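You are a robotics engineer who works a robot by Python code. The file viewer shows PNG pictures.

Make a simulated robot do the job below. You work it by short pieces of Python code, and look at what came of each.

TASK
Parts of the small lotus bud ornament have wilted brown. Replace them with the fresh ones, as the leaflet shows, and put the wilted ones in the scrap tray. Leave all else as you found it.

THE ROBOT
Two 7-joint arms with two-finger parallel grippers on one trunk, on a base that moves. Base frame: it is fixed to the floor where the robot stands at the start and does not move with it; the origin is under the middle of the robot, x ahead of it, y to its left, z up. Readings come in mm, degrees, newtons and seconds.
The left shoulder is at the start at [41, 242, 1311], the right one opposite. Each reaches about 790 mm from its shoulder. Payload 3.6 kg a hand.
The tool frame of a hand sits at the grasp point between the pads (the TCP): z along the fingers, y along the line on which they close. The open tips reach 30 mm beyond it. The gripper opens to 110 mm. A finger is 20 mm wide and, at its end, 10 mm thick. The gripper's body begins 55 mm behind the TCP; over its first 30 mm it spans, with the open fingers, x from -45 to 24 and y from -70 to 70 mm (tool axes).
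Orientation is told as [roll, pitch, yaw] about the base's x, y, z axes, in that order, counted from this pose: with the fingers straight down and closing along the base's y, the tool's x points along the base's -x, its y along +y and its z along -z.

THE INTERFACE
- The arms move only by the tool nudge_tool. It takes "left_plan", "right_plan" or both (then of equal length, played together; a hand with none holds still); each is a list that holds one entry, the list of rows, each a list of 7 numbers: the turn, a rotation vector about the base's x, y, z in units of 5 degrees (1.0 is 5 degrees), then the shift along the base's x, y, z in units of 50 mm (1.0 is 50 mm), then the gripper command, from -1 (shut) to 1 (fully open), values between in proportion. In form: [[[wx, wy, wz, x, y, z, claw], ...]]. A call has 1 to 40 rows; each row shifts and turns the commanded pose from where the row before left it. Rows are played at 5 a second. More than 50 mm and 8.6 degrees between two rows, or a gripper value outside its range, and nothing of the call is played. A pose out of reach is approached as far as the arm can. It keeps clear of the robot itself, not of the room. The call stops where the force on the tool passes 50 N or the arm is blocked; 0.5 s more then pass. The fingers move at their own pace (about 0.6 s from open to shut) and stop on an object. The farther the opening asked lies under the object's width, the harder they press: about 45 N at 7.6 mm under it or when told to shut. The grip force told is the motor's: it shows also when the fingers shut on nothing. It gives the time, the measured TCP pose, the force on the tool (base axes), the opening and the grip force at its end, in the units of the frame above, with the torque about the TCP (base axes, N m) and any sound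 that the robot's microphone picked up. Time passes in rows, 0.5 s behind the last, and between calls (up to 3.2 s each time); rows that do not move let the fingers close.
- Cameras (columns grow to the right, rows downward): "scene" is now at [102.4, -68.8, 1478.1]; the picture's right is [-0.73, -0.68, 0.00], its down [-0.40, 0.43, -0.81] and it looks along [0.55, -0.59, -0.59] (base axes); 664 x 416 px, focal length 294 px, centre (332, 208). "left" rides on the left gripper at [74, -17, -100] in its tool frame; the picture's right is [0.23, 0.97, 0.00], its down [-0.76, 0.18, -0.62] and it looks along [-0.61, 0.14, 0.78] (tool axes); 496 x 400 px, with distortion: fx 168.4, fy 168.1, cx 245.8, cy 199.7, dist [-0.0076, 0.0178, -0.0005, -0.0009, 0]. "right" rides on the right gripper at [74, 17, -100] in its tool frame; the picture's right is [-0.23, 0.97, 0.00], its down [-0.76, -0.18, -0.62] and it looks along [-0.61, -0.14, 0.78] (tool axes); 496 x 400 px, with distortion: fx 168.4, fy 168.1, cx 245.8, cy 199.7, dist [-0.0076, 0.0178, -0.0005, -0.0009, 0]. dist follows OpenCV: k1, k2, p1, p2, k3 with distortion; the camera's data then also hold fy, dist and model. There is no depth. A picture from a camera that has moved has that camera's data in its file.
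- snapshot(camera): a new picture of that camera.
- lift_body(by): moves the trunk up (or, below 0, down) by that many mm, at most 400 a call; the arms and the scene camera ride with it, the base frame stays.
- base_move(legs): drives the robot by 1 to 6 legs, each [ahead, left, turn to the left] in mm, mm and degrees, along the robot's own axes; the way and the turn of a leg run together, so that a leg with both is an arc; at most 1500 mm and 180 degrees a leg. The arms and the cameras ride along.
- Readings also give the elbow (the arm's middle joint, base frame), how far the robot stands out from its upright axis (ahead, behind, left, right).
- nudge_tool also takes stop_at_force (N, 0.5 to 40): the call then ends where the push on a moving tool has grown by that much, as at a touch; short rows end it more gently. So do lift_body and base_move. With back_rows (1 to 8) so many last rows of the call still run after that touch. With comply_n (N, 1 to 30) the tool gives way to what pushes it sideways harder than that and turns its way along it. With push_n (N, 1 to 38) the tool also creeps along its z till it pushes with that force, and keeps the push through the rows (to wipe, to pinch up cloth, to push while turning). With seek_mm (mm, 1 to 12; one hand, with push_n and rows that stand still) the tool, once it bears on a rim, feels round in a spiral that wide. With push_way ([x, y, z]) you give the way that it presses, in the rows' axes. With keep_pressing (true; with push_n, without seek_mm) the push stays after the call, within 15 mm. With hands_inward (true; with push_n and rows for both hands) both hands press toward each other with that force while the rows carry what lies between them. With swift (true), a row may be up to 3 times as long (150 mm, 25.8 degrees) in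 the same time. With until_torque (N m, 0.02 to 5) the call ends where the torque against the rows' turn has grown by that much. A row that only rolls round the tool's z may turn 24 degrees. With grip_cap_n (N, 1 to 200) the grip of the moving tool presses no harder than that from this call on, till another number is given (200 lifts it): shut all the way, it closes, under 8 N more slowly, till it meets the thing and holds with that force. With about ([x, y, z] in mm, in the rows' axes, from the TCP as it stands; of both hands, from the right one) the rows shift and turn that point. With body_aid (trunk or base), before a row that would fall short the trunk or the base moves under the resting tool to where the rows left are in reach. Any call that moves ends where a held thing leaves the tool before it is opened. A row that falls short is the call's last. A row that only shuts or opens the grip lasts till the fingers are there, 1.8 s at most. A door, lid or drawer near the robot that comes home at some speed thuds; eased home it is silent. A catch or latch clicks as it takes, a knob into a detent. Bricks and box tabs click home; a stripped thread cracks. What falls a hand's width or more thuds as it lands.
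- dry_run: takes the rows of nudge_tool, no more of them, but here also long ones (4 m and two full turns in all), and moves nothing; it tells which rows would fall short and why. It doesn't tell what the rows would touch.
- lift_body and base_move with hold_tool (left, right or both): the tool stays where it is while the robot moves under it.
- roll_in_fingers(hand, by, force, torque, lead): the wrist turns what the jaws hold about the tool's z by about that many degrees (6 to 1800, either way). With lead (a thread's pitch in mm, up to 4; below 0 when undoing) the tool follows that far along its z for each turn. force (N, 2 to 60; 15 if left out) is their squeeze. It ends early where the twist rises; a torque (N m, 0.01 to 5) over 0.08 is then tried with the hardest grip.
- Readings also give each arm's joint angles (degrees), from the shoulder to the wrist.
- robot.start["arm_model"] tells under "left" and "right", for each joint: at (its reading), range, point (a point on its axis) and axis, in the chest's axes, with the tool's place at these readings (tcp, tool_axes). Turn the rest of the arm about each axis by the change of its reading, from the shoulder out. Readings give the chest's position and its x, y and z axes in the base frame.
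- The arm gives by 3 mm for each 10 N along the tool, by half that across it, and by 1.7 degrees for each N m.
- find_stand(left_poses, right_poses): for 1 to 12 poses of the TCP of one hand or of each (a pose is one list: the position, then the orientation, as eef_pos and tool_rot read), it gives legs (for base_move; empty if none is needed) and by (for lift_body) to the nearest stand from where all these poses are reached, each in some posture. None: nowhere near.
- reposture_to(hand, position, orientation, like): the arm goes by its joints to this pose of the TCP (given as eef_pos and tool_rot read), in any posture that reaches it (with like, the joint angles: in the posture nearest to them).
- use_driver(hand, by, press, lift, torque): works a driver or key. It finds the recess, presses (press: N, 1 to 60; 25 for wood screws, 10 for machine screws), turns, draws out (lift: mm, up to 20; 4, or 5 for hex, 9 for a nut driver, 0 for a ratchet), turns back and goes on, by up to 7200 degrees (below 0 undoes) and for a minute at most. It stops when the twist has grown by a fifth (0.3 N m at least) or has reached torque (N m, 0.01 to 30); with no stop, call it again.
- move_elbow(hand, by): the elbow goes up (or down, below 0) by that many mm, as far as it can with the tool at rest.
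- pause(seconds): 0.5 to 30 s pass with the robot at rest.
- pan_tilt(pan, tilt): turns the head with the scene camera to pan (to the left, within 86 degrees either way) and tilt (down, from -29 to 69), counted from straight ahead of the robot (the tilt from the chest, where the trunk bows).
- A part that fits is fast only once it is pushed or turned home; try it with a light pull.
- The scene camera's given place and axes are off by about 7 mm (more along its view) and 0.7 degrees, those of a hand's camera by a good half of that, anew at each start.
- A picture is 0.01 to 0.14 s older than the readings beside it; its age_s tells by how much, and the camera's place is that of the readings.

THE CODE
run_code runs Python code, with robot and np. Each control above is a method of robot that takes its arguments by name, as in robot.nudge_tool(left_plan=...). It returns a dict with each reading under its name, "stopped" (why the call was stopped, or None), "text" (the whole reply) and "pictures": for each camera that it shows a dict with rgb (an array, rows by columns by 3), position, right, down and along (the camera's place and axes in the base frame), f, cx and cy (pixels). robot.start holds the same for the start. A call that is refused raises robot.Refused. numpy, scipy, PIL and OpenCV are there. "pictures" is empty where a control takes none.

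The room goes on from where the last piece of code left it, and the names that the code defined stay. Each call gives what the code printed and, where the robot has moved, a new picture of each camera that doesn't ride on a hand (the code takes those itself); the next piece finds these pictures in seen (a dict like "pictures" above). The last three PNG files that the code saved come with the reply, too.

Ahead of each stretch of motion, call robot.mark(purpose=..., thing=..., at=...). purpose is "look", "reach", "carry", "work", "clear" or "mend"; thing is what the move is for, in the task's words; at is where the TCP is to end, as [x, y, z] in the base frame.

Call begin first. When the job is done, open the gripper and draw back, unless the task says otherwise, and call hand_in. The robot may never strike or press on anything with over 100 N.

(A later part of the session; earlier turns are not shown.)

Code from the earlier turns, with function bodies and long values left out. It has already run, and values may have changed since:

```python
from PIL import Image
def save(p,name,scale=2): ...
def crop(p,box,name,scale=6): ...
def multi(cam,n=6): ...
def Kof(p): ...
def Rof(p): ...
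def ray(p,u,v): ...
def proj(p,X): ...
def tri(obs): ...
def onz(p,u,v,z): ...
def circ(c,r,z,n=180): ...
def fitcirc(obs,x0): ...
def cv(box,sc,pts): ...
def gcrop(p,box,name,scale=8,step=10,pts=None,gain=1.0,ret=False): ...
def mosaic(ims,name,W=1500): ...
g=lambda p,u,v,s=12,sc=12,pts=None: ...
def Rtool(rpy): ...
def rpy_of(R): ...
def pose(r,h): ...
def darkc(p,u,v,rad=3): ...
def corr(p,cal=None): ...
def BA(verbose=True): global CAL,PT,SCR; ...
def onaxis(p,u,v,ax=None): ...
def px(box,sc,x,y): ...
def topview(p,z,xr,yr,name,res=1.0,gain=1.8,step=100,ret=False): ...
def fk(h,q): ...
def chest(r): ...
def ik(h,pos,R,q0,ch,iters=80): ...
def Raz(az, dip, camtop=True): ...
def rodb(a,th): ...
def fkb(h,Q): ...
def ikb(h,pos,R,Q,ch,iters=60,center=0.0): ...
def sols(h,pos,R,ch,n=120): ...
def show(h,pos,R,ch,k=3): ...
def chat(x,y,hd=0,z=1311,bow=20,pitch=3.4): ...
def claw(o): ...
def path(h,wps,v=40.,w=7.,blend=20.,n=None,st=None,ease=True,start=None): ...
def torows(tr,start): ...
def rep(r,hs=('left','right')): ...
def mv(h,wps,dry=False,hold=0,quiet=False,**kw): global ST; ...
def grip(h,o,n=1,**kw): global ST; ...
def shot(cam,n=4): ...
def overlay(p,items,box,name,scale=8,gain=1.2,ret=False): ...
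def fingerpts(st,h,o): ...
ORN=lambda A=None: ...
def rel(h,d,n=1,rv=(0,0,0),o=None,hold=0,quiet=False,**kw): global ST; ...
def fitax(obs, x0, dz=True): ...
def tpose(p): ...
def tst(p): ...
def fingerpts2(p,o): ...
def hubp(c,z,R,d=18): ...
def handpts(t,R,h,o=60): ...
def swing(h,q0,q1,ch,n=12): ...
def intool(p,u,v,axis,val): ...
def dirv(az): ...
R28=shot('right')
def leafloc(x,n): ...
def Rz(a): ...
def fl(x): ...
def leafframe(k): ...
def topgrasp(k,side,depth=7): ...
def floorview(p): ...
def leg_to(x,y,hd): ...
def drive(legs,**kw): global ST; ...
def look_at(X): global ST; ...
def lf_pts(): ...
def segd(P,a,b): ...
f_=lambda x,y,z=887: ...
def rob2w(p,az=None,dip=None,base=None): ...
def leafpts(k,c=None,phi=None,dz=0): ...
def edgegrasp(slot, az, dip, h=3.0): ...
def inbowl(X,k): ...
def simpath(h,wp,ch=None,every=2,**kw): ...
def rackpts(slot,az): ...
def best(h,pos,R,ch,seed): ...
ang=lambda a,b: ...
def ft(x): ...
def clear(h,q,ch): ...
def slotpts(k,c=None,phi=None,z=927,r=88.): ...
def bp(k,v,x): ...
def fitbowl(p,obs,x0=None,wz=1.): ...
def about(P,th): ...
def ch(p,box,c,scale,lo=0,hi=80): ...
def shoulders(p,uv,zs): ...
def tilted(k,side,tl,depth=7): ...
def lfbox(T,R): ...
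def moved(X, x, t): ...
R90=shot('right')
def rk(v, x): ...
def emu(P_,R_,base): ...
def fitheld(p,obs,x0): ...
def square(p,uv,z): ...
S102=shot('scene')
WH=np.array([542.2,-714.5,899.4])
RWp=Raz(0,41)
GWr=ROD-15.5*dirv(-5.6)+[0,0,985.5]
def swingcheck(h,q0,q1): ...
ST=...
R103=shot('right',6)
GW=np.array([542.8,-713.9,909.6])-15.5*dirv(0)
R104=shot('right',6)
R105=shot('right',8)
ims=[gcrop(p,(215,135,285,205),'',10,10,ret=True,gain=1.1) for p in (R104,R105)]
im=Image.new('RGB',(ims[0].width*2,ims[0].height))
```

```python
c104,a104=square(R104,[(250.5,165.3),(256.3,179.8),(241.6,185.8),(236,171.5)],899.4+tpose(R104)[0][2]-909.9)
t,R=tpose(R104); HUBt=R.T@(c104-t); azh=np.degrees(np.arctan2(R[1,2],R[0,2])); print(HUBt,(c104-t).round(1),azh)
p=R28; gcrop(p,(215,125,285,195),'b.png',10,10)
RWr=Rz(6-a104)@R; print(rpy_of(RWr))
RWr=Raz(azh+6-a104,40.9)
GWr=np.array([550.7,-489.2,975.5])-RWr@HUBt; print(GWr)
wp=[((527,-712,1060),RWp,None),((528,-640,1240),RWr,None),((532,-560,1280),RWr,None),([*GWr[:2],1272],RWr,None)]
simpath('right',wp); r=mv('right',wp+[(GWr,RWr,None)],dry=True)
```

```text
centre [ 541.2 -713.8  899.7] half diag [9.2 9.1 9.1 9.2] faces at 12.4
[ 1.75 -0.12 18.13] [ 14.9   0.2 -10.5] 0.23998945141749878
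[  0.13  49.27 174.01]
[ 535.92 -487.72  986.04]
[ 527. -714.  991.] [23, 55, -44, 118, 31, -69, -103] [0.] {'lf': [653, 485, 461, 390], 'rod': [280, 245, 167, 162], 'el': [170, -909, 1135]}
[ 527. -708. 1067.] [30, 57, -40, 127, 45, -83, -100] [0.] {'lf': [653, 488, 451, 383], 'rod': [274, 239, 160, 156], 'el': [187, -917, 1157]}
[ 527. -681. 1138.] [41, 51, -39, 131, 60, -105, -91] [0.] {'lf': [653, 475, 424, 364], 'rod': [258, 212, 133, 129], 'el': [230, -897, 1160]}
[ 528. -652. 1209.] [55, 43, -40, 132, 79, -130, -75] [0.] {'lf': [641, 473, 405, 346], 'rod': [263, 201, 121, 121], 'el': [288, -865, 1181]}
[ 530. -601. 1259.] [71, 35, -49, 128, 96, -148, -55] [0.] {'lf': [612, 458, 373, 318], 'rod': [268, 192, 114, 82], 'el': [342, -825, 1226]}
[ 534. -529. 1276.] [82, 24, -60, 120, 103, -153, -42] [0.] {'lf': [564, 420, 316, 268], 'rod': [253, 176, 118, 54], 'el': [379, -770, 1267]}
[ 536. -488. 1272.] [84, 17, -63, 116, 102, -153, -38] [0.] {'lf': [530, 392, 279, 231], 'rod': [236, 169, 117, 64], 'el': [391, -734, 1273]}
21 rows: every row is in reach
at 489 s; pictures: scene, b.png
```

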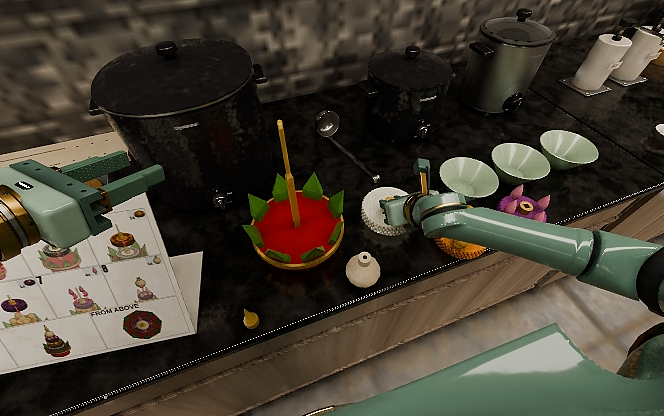

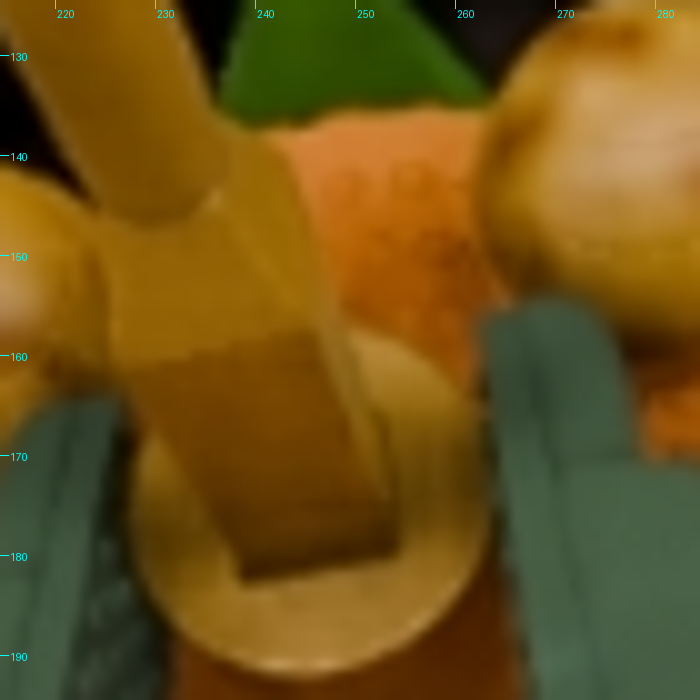

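```python
mv('right',wp)
R106=shot('right',6); L106=shot('left',6); S106=shot('scene',6); print(tpose(R106)[0])
t,R=tpose(R106); t=(t+pose(ST,'right')[0])/2; hub=t+R@HUBt; print('hub',hub)
ax_=np.linspace([hub[0],hub[1],1100],[hub[0],hub[1],hub[2]],30); rod_=np.linspace([550.7,-489.4,1080],[550.7,-489.4,1194.5],20)
overlay(L106,[ax_,circ(hub,14.5,hub[2],40)],(260,20,400,180),'a.png',6)
overlay(S106,[ax_,circ(hub,14.5,hub[2],40)],(200,30,360,200),'b.png',6)
gcrop(R106,(215,135,285,205),'c.png',10,10)
```

```text
right pos [534.2, -488.4, 1271.4] rot [-0.3, 49.1, 173.7] F [0.3, 0.3, -1.9] T [0.01, -0.01, 0.01] open 27.0 gf 44.8 q [91, 20, -71, 116, 100, -141, -41] el [387, -747, 1307]
  >> right joints allow a turn about the tool's z of: [210.0, -140.0]
   err [-1.7 -0.7 -0.6] [ 0.2 -0.   0.1]
[ 534.79 -486.05 1271.32]
hub [ 549.27 -488.66 1260.82]
at 492 s; pictures: scene, a.png, b.png, c.png
```

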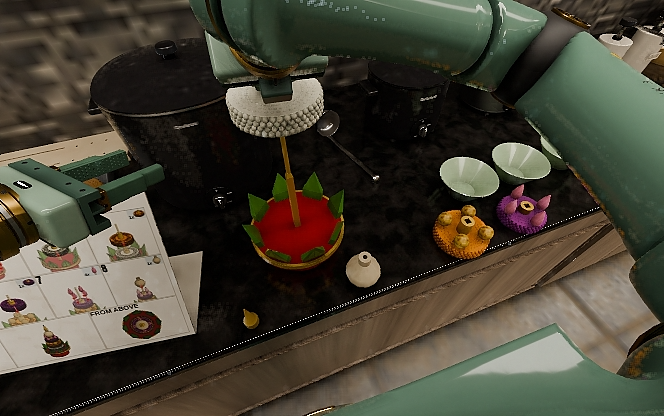

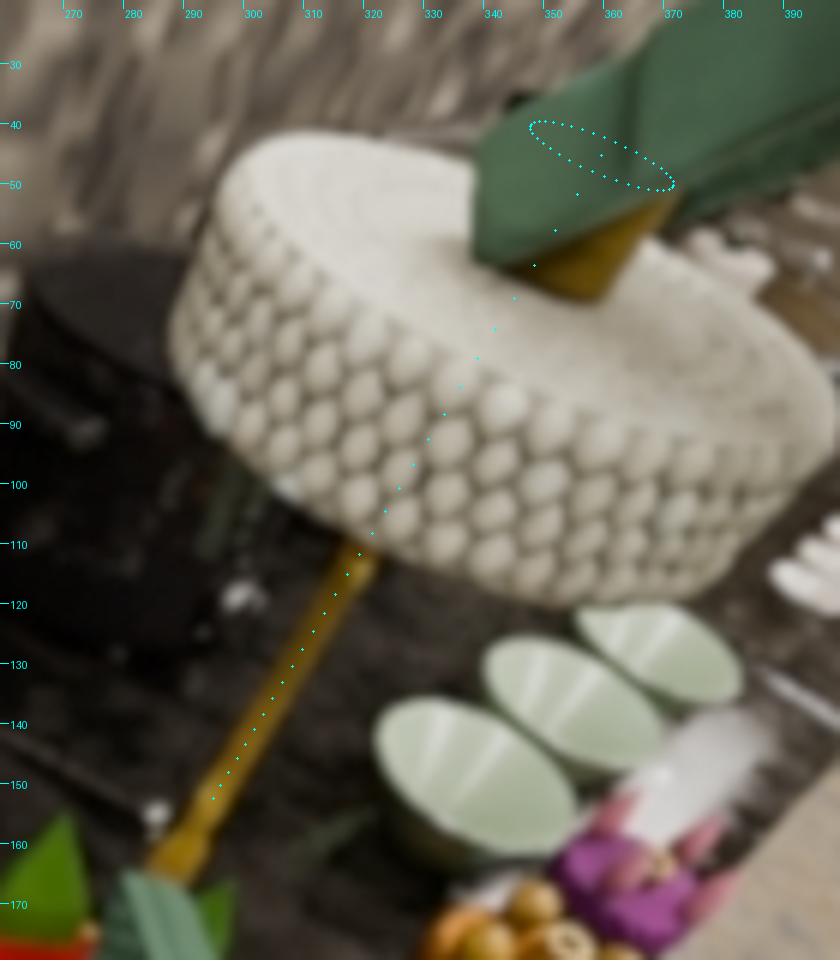

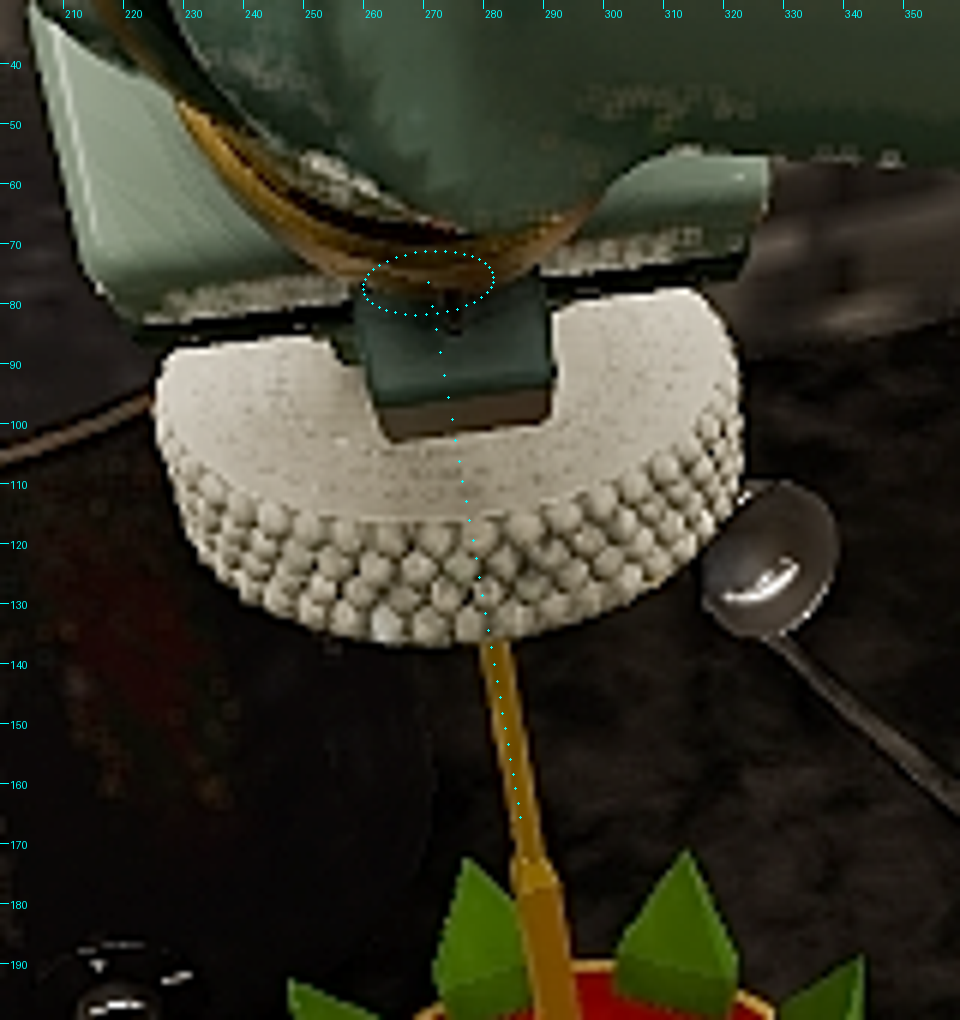

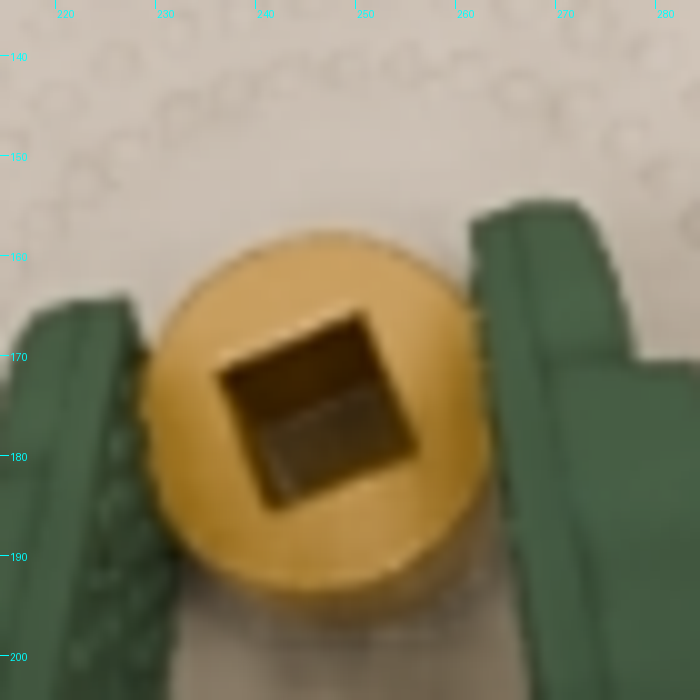

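```python
rows=[[0,0,0,1.4/50,-0.6/50,-8/50,-1]]+[[0,0,0,0,0,-8/50,-1]]*9
ST=robot.nudge_tool(right_plan=[rows],stop_at_force=4); rep(ST,('right',))
R107=shot('right',6); print(tpose(R107)[0]); gcrop(R107,(215,135,285,205),'c.png',12,10)
```

```text
right pos [537.1, -490.3, 1194.0] rot [-0.2, 49.1, 173.7] F [0.8, 0.2, -1.1] T [-0.01, 0.02, 0.02] open 27.0 gf 45.6 q [79, 22, -74, 118, 82, -136, -45] el [380, -754, 1246]
  >> right joints allow a turn about the tool's z of: [270.0, -130.0]
[ 537.01 -488.59 1193.8 ]
at 496 s; pictures: scene, c.png
```

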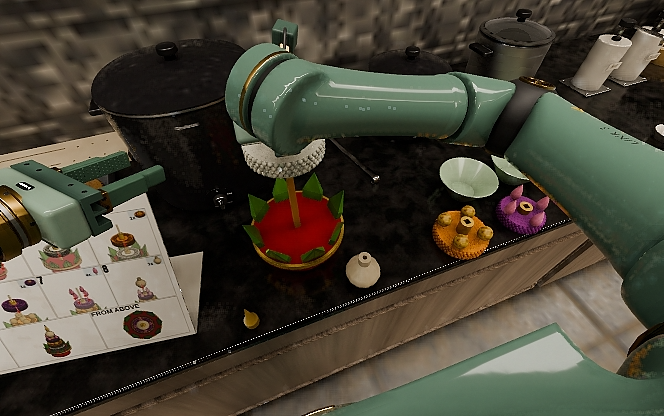

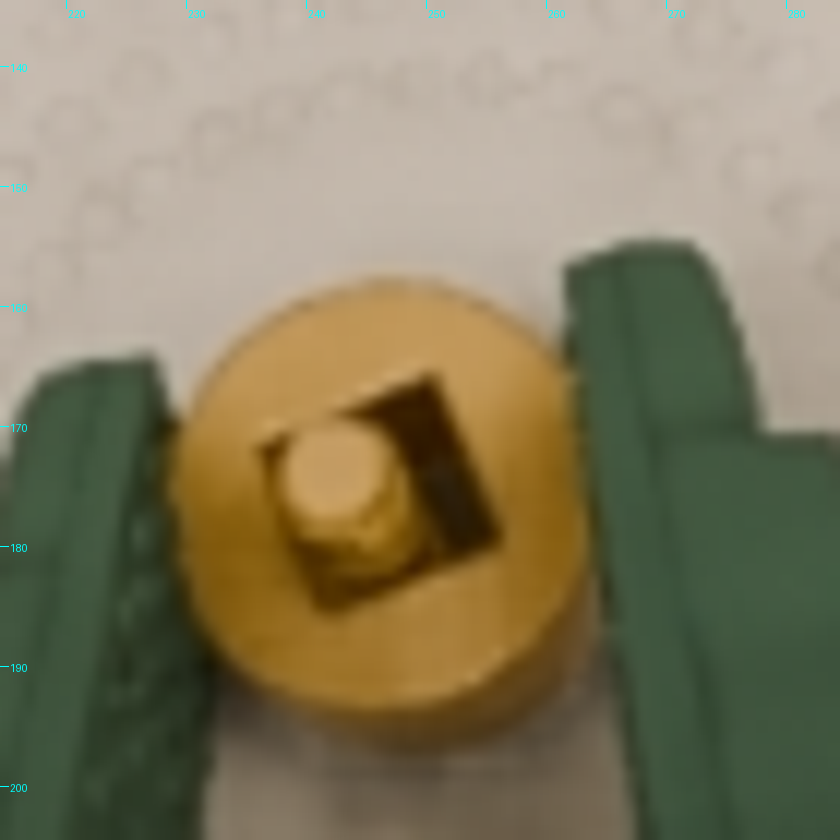

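```python
pc=corr(R107); t,R=tpose(R107); hub=t+R@HUBt
d=onz(pc,242.3,173.5,1194.5)-onz(pc,246.1,175.6,hub[2]); print(d); d[2]=0
rows=[[0,0,0,d[0]/50,d[1]/50,-15/50,-1],[0,0,0,0,0,-22/50,-1]]
ST=robot.nudge_tool(right_plan=[rows]); rep(ST,('right',))
rows=[[0,0,0,0,0,-10/50,-1]]*9
ST=robot.nudge_tool(right_plan=[rows],stop_at_force=6,comply_n=2); rep(ST,('right',))
R108=shot('right',6); print(tpose(R108)[0]); gcrop(R108,(195,105,305,215),'c.png',8,10)
```

```text
[-1.51  1.32 11.25]
right pos [536.2, -487.2, 1156.5] rot [-0.3, 49.1, 173.7] F [-0.2, 0.0, -1.7] T [0.0, 0.0, -0.01] open 27.0 gf 44.9 q [75, 22, -77, 118, 74, -131, -47] el [376, -757, 1222]
  >> right joints allow a turn about the tool's z of: [240.0, -130.0]
right pos [536.6, -488.2, 1067.4] rot [-0.1, 49.0, 173.9] F [-0.2, -0.4, -1.1] T [-0.06, 0.04, -0.01] open 27.0 gf 45.5 q [67, 23, -85, 113, 56, -118, -51] el [354, -759, 1182]
  >> right joints allow a turn about the tool's z of: [210.0, -150.0]
[ 536.55 -486.46 1067.71]
at 501 s; pictures: scene, c.png
```

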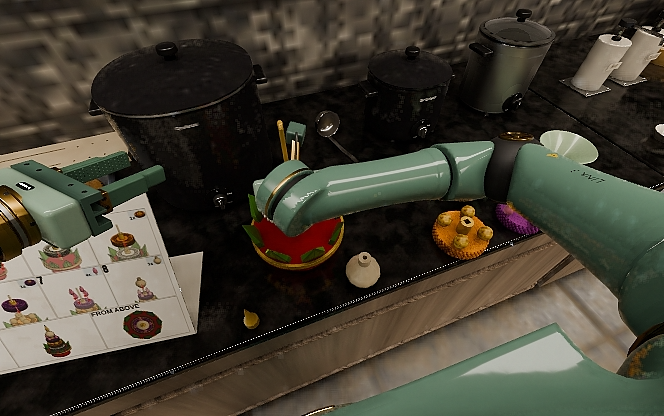

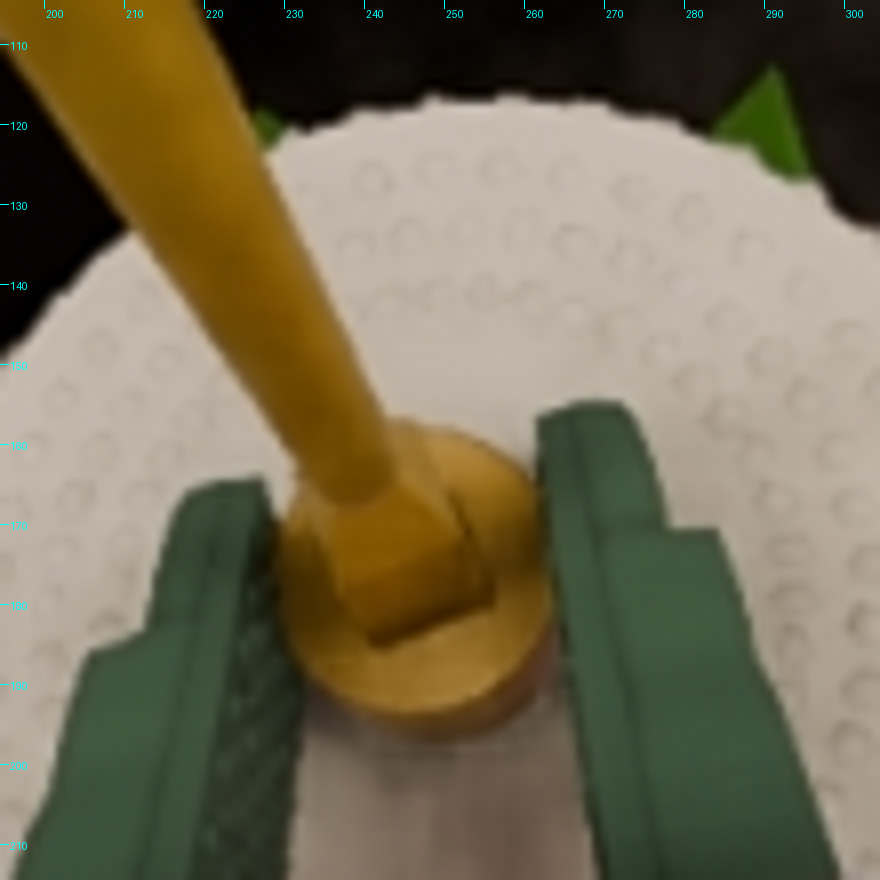

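```python
rows=[[0,0,0,0,0,-12/50,-1]]*6+[[0,0,0,0,0,-4/50,-1]]*4
ST=robot.nudge_tool(right_plan=[rows],stop_at_force=7,comply_n=2); rep(ST,('right',))
R109=shot('right',6); L109=shot('left',6); print(tpose(R109)[0]); gcrop(R109,(100,40,400,260),'c.png',3.5,20)
gcrop(L109,(215,140,335,230),'a.png',9,10)
```

```text
STOPPED: stopped in row 10 (right hand): the force on the tool changed by as much as was asked; the commanded pose now lies on the row's line, as far along as the tool got
right pos [536.5, -487.9, 984.0] rot [0.3, 49.5, 174.0] F [-0.7, 0.1, -1.2] T [0.01, -0.03, -0.01] open 27.3 gf 45.0 q [61, 22, -92, 104, 41, -105, -52] el [341, -752, 1154]
  >> right joints allow a turn about the tool's z of: [210.0, -160.0]
  >> stopped in row 10 (right hand): the force on the tool changed by as much as was asked; the commanded pose now lies on the row's line, as far along as the tool got
[ 536.9  -486.09  986.36]
at 505 s; pictures: scene, c.png, a.png
```

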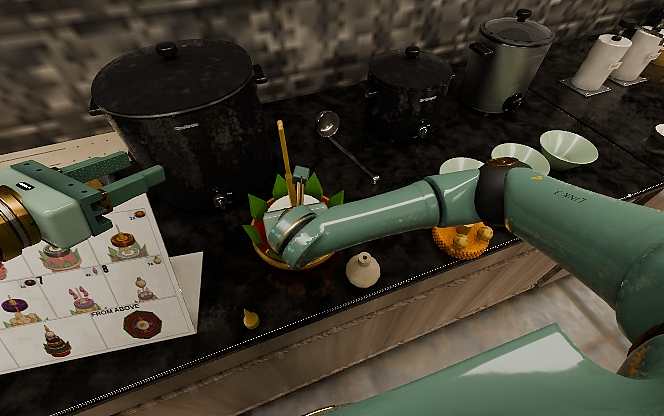

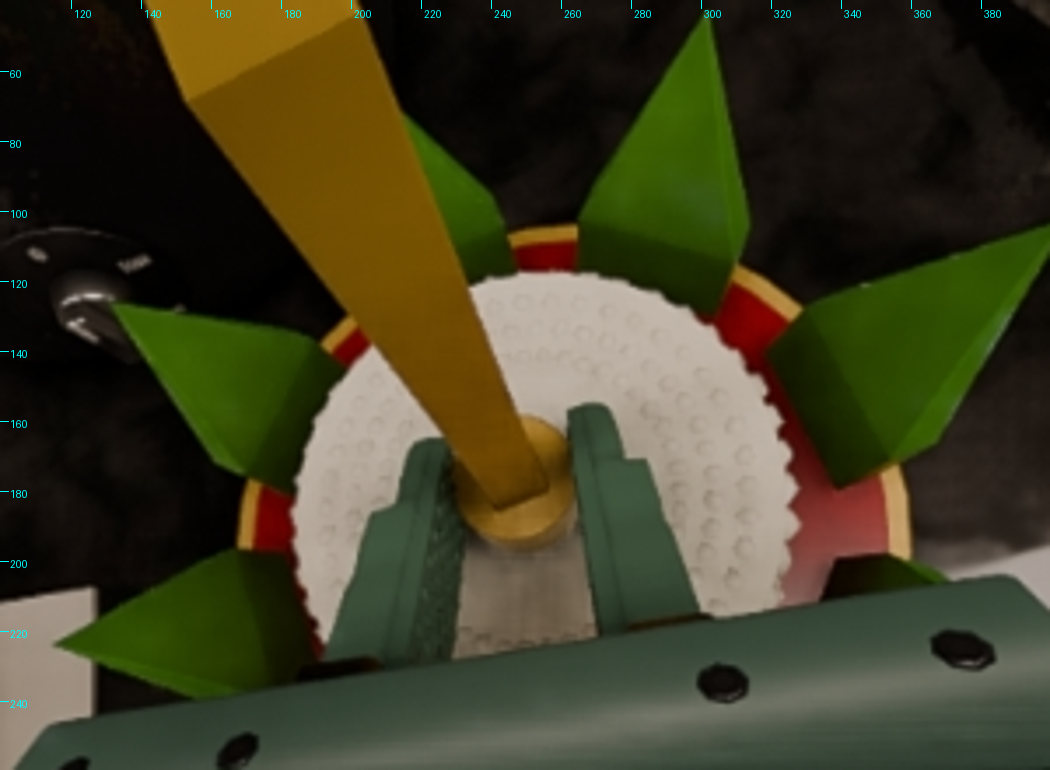

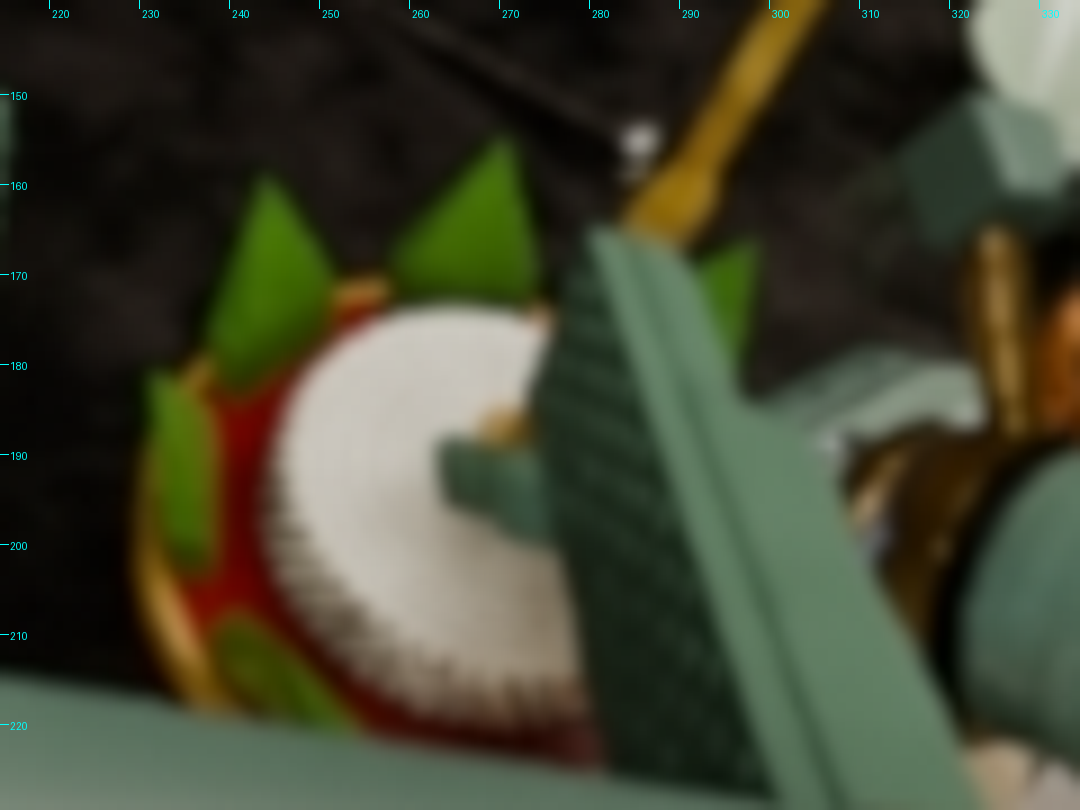

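```python
ROp=Raz(0.8,35); GO=np.array([418.8,-857.9,922.4]); PREO=GO+[-14,0,42]
wp=[((505,-485,1028),None,40),((470,-560,1055),Raz(-3,38),40),((425,-780,1020),ROp,39),(PREO,ROp,39)]
simpath('right',wp,blend=14); r=mv('right',wp+[(GO,ROp,39)],dry=True,blend=14)
```

```text
[ 505. -491. 1026.] [61, 24, -88, 116, 49, -119, -48] [0.] {'lf': [552, 292, 237, 170], 'rod': [190, 121, 71, 38], 'el': [337, -764, 1153]}
[ 475. -550. 1051.] [61, 37, -89, 131, 47, -118, -49] [0.] {'lf': [618, 369, 300, 241], 'rod': [230, 164, 100, 49], 'el': [311, -830, 1172]}
[ 458. -620. 1045.] [62, 54, -94, 138, 35, -103, -55] [0.] {'lf': [652, 436, 372, 313], 'rod': [275, 215, 136, 111], 'el': [262, -898, 1203]}
[ 443. -692. 1034.] [62, 70, -99, 139, 20, -82, -62] [0.] {'lf': [653, 505, 445, 386], 'rod': [329, 276, 194, 180], 'el': [195, -947, 1240]}
[ 428. -763. 1022.] [61, 85, -102, 136, 4, -60, -66] [0.] {'lf': [653, 575, 518, 458], 'rod': [391, 342, 260, 251], 'el': [130, -970, 1277]}
[ 413. -826.  987.] [57, 90, -105, 127, -15, -45, -58] [0.] {'lf': [653, 632, 581, 520], 'rod': [448, 402, 320, 315], 'el': [101, -974, 1291]}
[ 405. -858.  964.] [55, 91, -107, 120, -28, -40, -48] [0.] {'lf': [653, 662, 614, 552], 'rod': [478, 434, 352, 348], 'el': [97, -975, 1292]}
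15 rows: every row is in reach
at 505 s; pictures: scene
```

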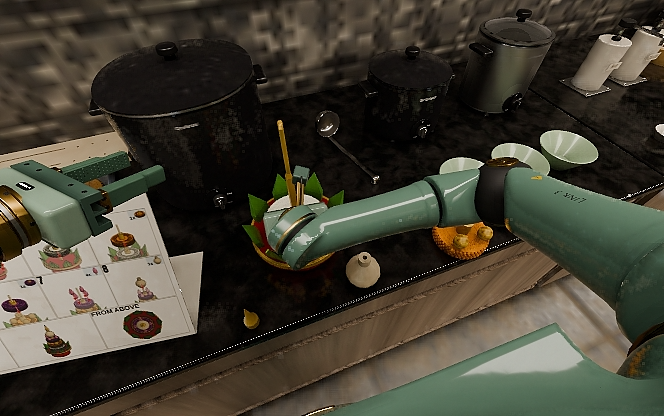

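```python
wp[0]=((497,-484,1034),None,40)
robot.mark(purpose='clear',thing='fresh white tier',at=[497,-484,1034])
grip('right',40)
robot.mark(purpose='reach',thing='orange tier',at=GO.tolist())
mv('right',wp,blend=14)
R110=shot('right',6); print(tpose(R110)[0])
OH=np.array([435.3,-857.7,916.6])
overlay(R110,[circ(OH[:2],14.5,OH[2]),fingerpts2(R110,39)],(195,130,305,230),'a.png',10)
S110=shot('scene'); gcrop(S110,(230,150,370,290),'b.png',7,20,gain=1.3)
```

```text
right pos [537.0, -487.8, 983.8] rot [0.4, 49.5, 174.0] F [-0.3, 0.4, 0.0] T [0.04, 0.02, -0.01] open 40.1 gf 0.0 q [61, 22, -92, 104, 41, -105, -52] el [341, -752, 1154]
  >> right joints allow a turn about the tool's z of: [210.0, -160.0]
right pos [405.5, -857.4, 964.3] rot [-0.6, 54.8, -179.4] F [0.7, 0.1, -0.3] T [0.0, -0.01, 0.0] open 40.1 gf 0.0 q [51, 91, -103, 120, -28, -39, -48] el [100, -976, 1293]
  >> right joints allow a turn about the tool's z of: [220.0, -120.0]
   err [ 0.7  0.5 -0.1] [0.3 0.2 0.3]
[ 405.76 -856.87  964.42]
at 509 s; pictures: scene, a.png, b.png
```

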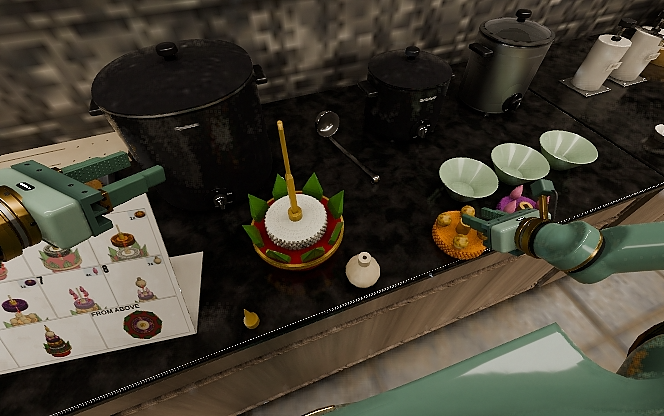

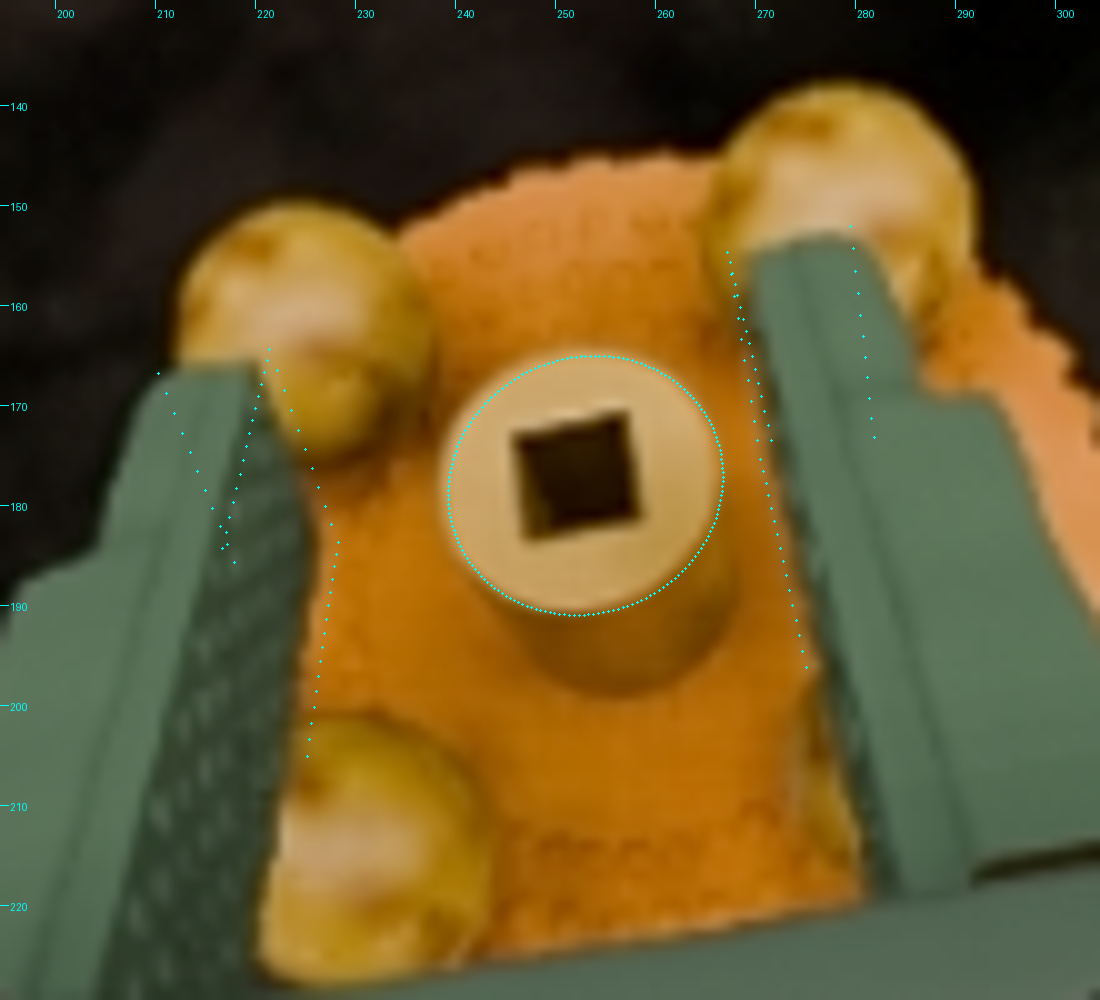

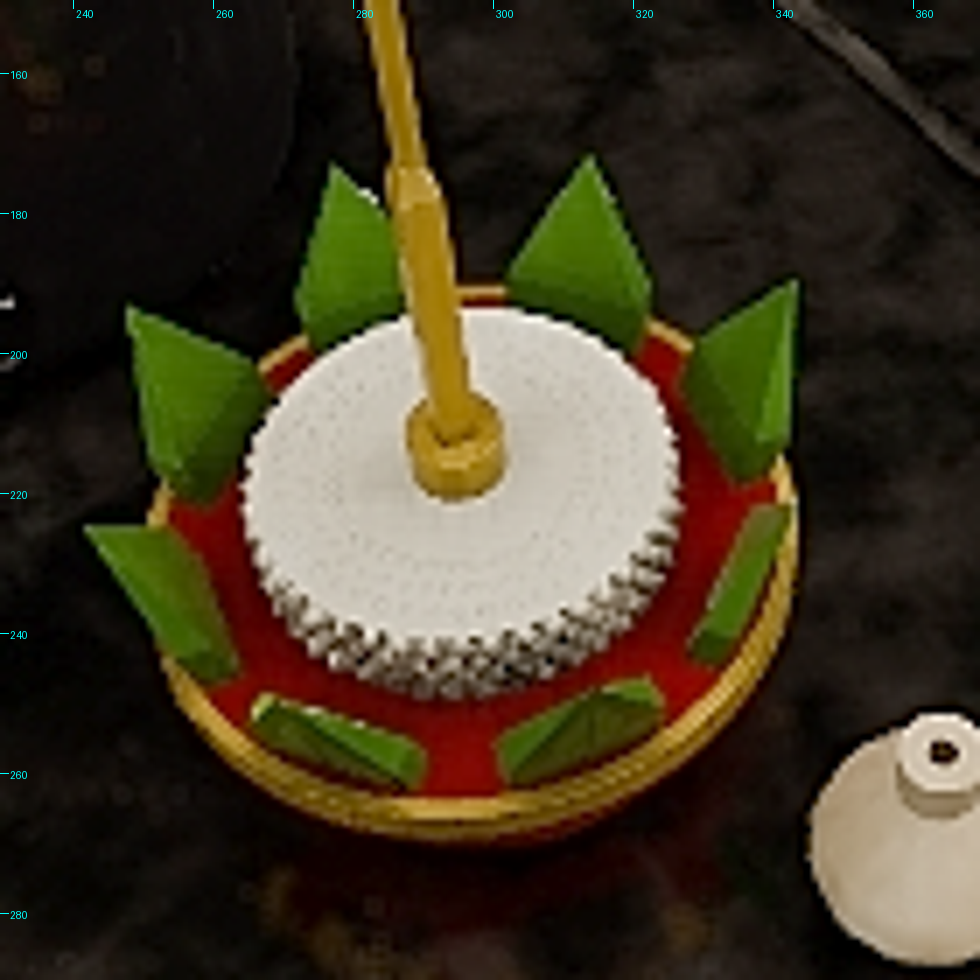

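```python
c110,a110=square(R110,[(257.2,170.3),(258.8,181.5),(247,183.8),(245.5,172.6)],916.6)
GO=c110-16.3*dirv(0.8)+[0,0,5.8]; print(GO)
mv('right',[(GO,ROp,38)],v=15,start=tpose(R110),stop_at_force=6)
grip('right',0,grip_cap_n=45)
R111=shot('right',6); ORA_P2=pose(ST,'right')
robot.mark(purpose='carry',thing='orange tier onto the rod',at=[535,-490.5,1046.6])
rel('right',[0,0,25],n=2)
R112=shot('right',8); print(tpose(R111)[0],tpose(R112)[0])
ims=[gcrop(p,(215,135,285,205),'',10,10,ret=True,gain=1.1) for p in (R111,R112)]
im=Image.new('RGB',(ims[0].width*2,ims[0].height)); im.paste(ims[0],(0,0)); im.paste(ims[1],(ims[0].width,0)); im.save('a.png')
```

```text
centre [ 436.4 -857.   916.6] half diag [9.  8.9 9.  9. ] faces at 0.5
[ 420.06 -857.22  922.4 ]
right pos [418.8, -859.8, 921.9] rot [0.6, 55.1, -178.6] F [-1.1, -0.6, 0.2] T [-0.01, -0.02, -0.02] open 38.8 gf 0.0 q [48, 83, -104, 112, -33, -42, -42] el [127, -970, 1257]
  >> right joints allow a turn about the tool's z of: [220.0, -140.0]
   err [-1.3 -2.6 -0.5] [-0.3 -0.1  0.1]
right pos [418.9, -859.9, 921.6] rot [0.6, 55.1, -178.7] F [0.5, 0.5, 2.2] T [0.08, 0.08, 0.04] open 28.7 gf 44.8 q [48, 83, -104, 111, -33, -42, -42] el [127, -970, 1257]
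  >> right joints allow a turn about the tool's z of: [220.0, -140.0]
right pos [417.3, -856.9, 948.7] rot [0.6, 55.0, -178.6] F [0.0, 0.4, -2.0] T [-0.02, 0.02, -0.03] open 28.7 gf 45.2 q [50, 87, -102, 116, -28, -40, -47] el [115, -974, 1278]
  >> right joints allow a turn about the tool's z of: [220.0, -120.0]
[ 418.76 -858.08  922.63] [ 416.84 -857.45  948.09]
at 513 s; pictures: scene, a.png
```

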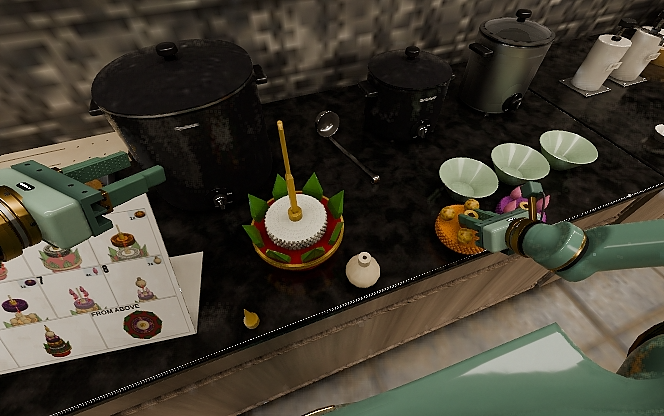

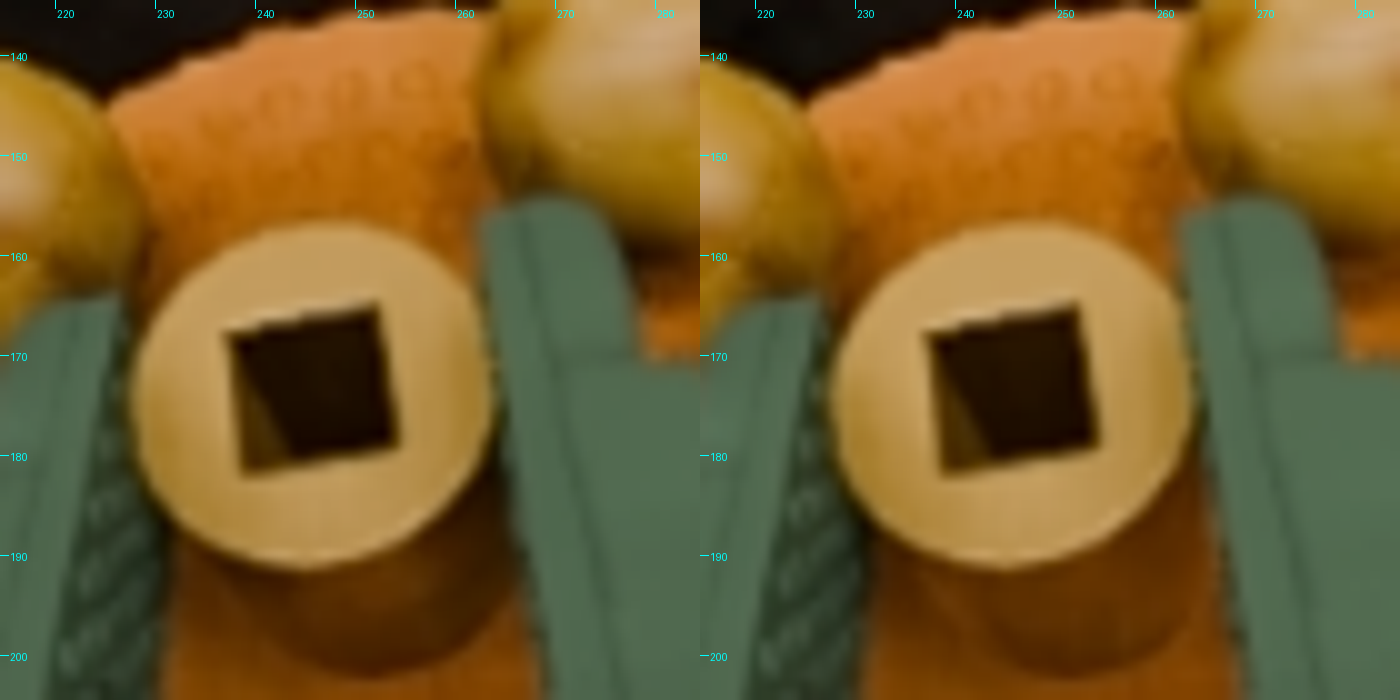

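```python
t,R=tpose(R111)
c111,a111=square(R111,[(252.3,164.5),(254.6,179.2),(238.7,182.2),(236.7,167.6)],916.6+t[2]-922.2)
a111=(a111+45)%90-45
HUBt=R.T@(c111-t); ROr=Rz(6-a111)@R; RODR=np.array([551.2,-488.9]); GOr=np.array([*RODR,1041])-ROr@HUBt; print(HUBt,GOr,rpy_of(ROr))
wp=[((435,-830,1050),None,None),((510,-680,1240),ROr,None),((530,-570,1290),ROr,None),([*GOr[:2],1283],ROr,None)]
simpath('right',wp); r=mv('right',wp+[(GOr,ROr,None)],dry=True); assert 'every row is in reach' in r['text']
mv('right',wp)
R113=shot('right',6); L113=shot('left',6); S113=shot('scene',6); print(tpose(R113)[0])
t,R=tpose(R113); t=(t+pose(ST,'right')[0])/2; hub=t+R@HUBt; print('hub',hub)
ax_=np.linspace([hub[0],hub[1],1100],[hub[0],hub[1],hub[2]],30)
a=overlay(L113,[ax_],(270,20,400,180),'',5,ret=True); b=overlay(S113,[ax_],(215,30,345,190),'',5,ret=True)
im=Image.new('RGB',(a.width*2,a.height)); im.paste(a,(0,0)); im.paste(b,(a.width,0)); im.save('a.png')
```

```text
centre [ 435.1 -857.9  917. ] half diag [9.  9.  8.9 9.1] faces at 1.0
[ 4.75  0.14 16.58] [ 534.96 -490.46 1046.6 ] [   0.38   55.08 -173.65]
[ 427. -842. 1004.] [55, 92, -98, 126, -12, -39, -63] [0.] {'lf': [653, 645, 596, 534], 'rod': [451, 409, 327, 323], 'el': [94, -975, 1300]}
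[ 443. -813. 1071.] [59, 95, -90, 135, 14, -44, -82] [0.] {'lf': [653, 623, 565, 506], 'rod': [420, 376, 295, 290], 'el': [86, -976, 1312]}
[ 466. -768. 1129.] [65, 90, -80, 140, 37, -57, -91] [0.] {'lf': [653, 588, 518, 464], 'rod': [376, 328, 246, 241], 'el': [111, -975, 1304]}
[ 489. -722. 1187.] [73, 81, -73, 141, 57, -73, -93] [0.] {'lf': [653, 557, 474, 428], 'rod': [342, 283, 201, 193], 'el': [161, -966, 1294]}
[ 510. -673. 1241.] [82, 68, -69, 138, 72, -89, -89] [0.] {'lf': [653, 532, 436, 387], 'rod': [319, 249, 172, 145], 'el': [227, -942, 1296]}
[ 524. -605. 1274.] [90, 52, -70, 133, 80, -105, -77] [0.] {'lf': [653, 491, 383, 333], 'rod': [293, 214, 140, 92], 'el': [300, -893, 1309]}
[ 532. -532. 1287.] [95, 37, -74, 127, 84, -114, -66] [0.] {'lf': [629, 444, 324, 274], 'rod': [271, 186, 127, 66], 'el': [352, -829, 1327]}
[ 535. -490. 1283.] [96, 29, -77, 122, 83, -117, -61] [0.] {'lf': [602, 414, 287, 238], 'rod': [260, 175, 120, 74], 'el': [373, -790, 1332]}
22 rows: every row is in reach
right pos [535.7, -490.0, 1281.1] rot [0.3, 55.1, -174.0] F [-0.9, 0.6, -1.5] T [-0.04, -0.01, -0.01] open 28.7 gf 45.3 q [101, 29, -81, 122, 84, -113, -60] el [370, -793, 1350]
  >> right joints allow a turn about the tool's z of: [230.0, -110.0]
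   err [ 0.7  0.5 -1.9] [ 0.1 -0.  -0.3]
[ 535.   -489.92 1281.78]
hub [ 551.6  -488.44 1275.85]
at 516 s; pictures: scene, a.png
```

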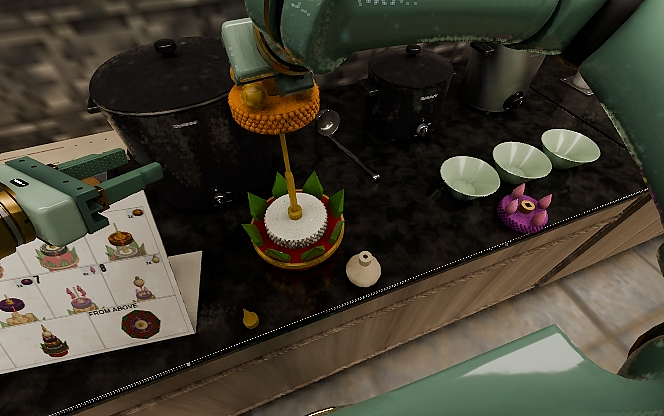

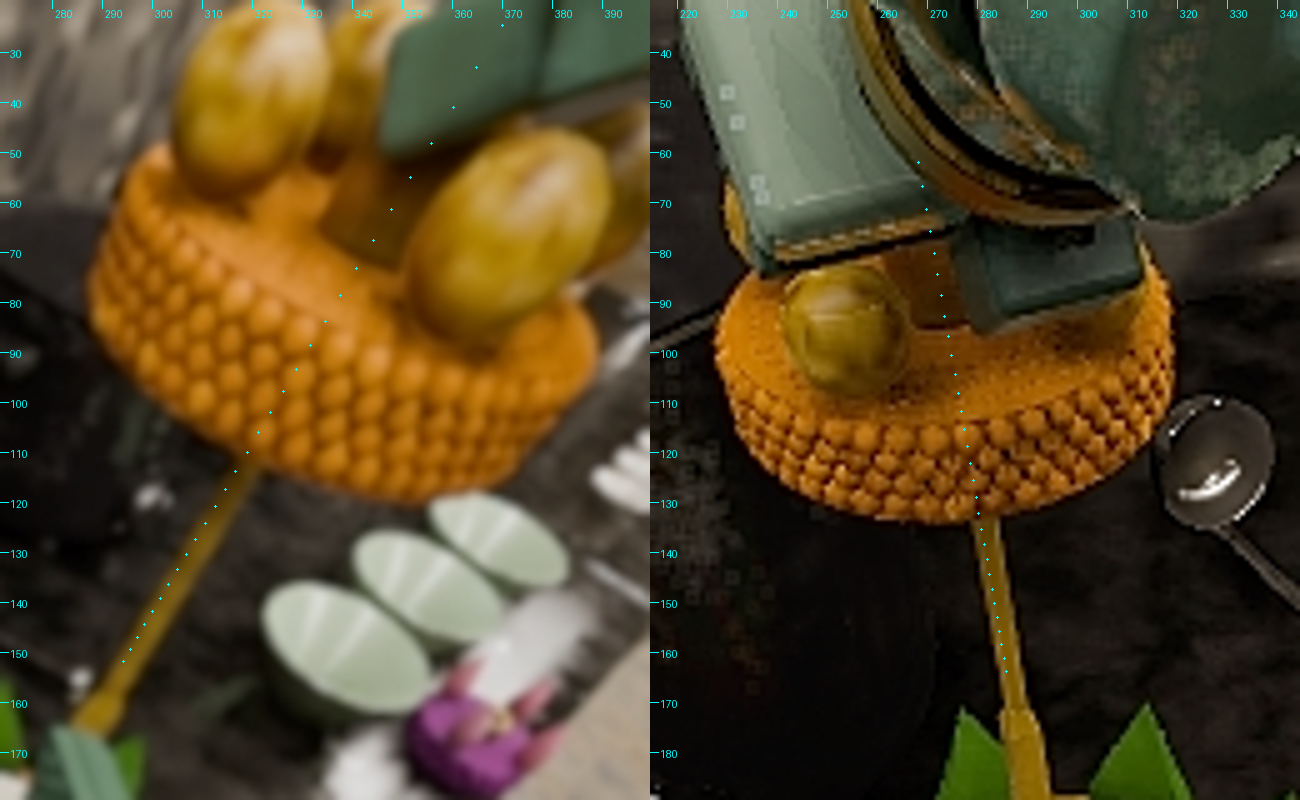

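```python
rows=[[0,0,0,-0.8/50,-0.2/50,-10/50,-1]]+[[0,0,0,0,0,-10/50,-1]]*8
ST=robot.nudge_tool(right_plan=[rows],stop_at_force=4); rep(ST,('right',))
R114=shot('right',6); print(tpose(R114)[0]); gcrop(R114,(215,135,285,205),'c.png',12,10)
```

```text
right pos [536.3, -492.7, 1192.4] rot [0.3, 55.1, -174.0] F [0.1, -0.1, -0.7] T [-0.05, 0.04, -0.02] open 28.7 gf 44.9 q [91, 30, -88, 125, 68, -109, -58] el [368, -798, 1293]
  >> right joints allow a turn about the tool's z of: [290.0, -150.0]
[ 535.28 -492.07 1193.29]
at 520 s; pictures: scene, c.png
```

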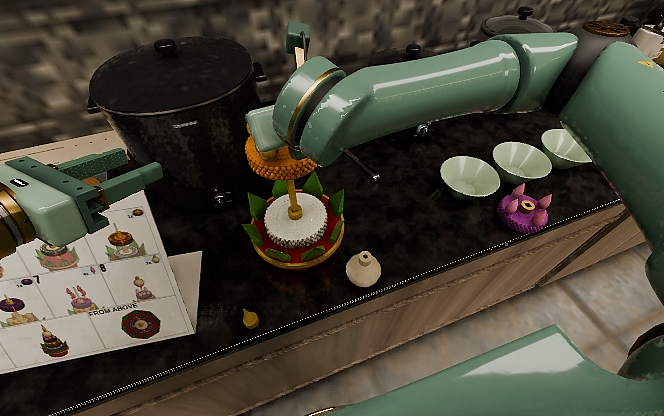

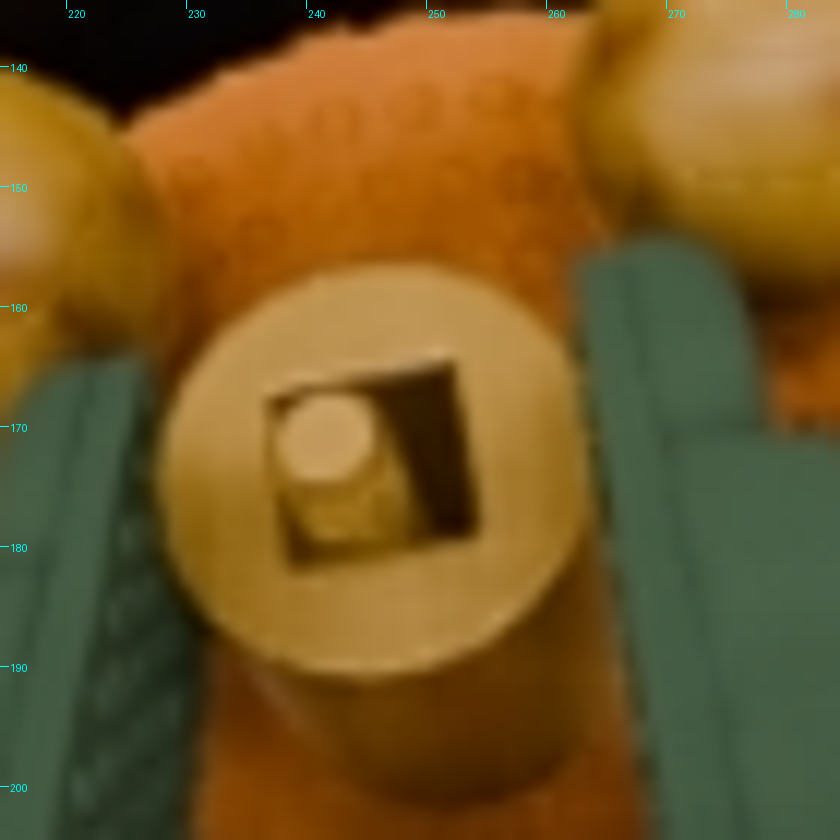

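```python
pc=corr(R114); t,R=tpose(R114); hub=t+R@HUBt
d=onz(pc,241.6,170.8,1194.5)-onz(pc,245.6,173.4,hub[2]); print(d); d[2]=0; d*=0.8
rows=[[0,0,0,d[0]/50,d[1]/50,-10/50,-1],[0,0,0,0,0,-14/50,-1]]+[[0,0,0,0,0,-14/50,-1]]*8+[[0,0,0,0,0,-4/50,-1]]*4
ST=robot.nudge_tool(right_plan=[rows],stop_at_force=7,comply_n=2); rep(ST,('right',))
R115=shot('right',6); print(tpose(R115)[0])
ims=[gcrop(p,(160,90,340,230),'',3.8,20,ret=True,gain=1.1) for p in (R28,R115)]
im=Image.new('RGB',(ims[0].width*2,ims[0].height)); im.paste(ims[0],(0,0)); im.paste(ims[1],(ims[0].width,0)); im.save('a.png')
```

```text
[-0.69  1.8   6.75]
STOPPED: stopped in row 14 (right hand): the force on the tool changed by as much as was asked; the commanded pose now lies on the row's line, as far along as the tool got
right pos [534.5, -490.9, 1045.8] rot [0.3, 55.2, -173.9] F [-0.5, 0.4, -0.4] T [0.0, -0.01, 0.02] open 28.7 gf 44.8 q [75, 29, -100, 117, 41, -98, -56] el [358, -786, 1211]
  >> right joints allow a turn about the tool's z of: [240.0, -160.0]
  >> stopped in row 14 (right hand): the force on the tool changed by as much as was asked; the commanded pose now lies on the row's line, as far along as the tool got
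[ 534.07 -490.15 1047.76]
at 527 s; pictures: scene, a.png
```

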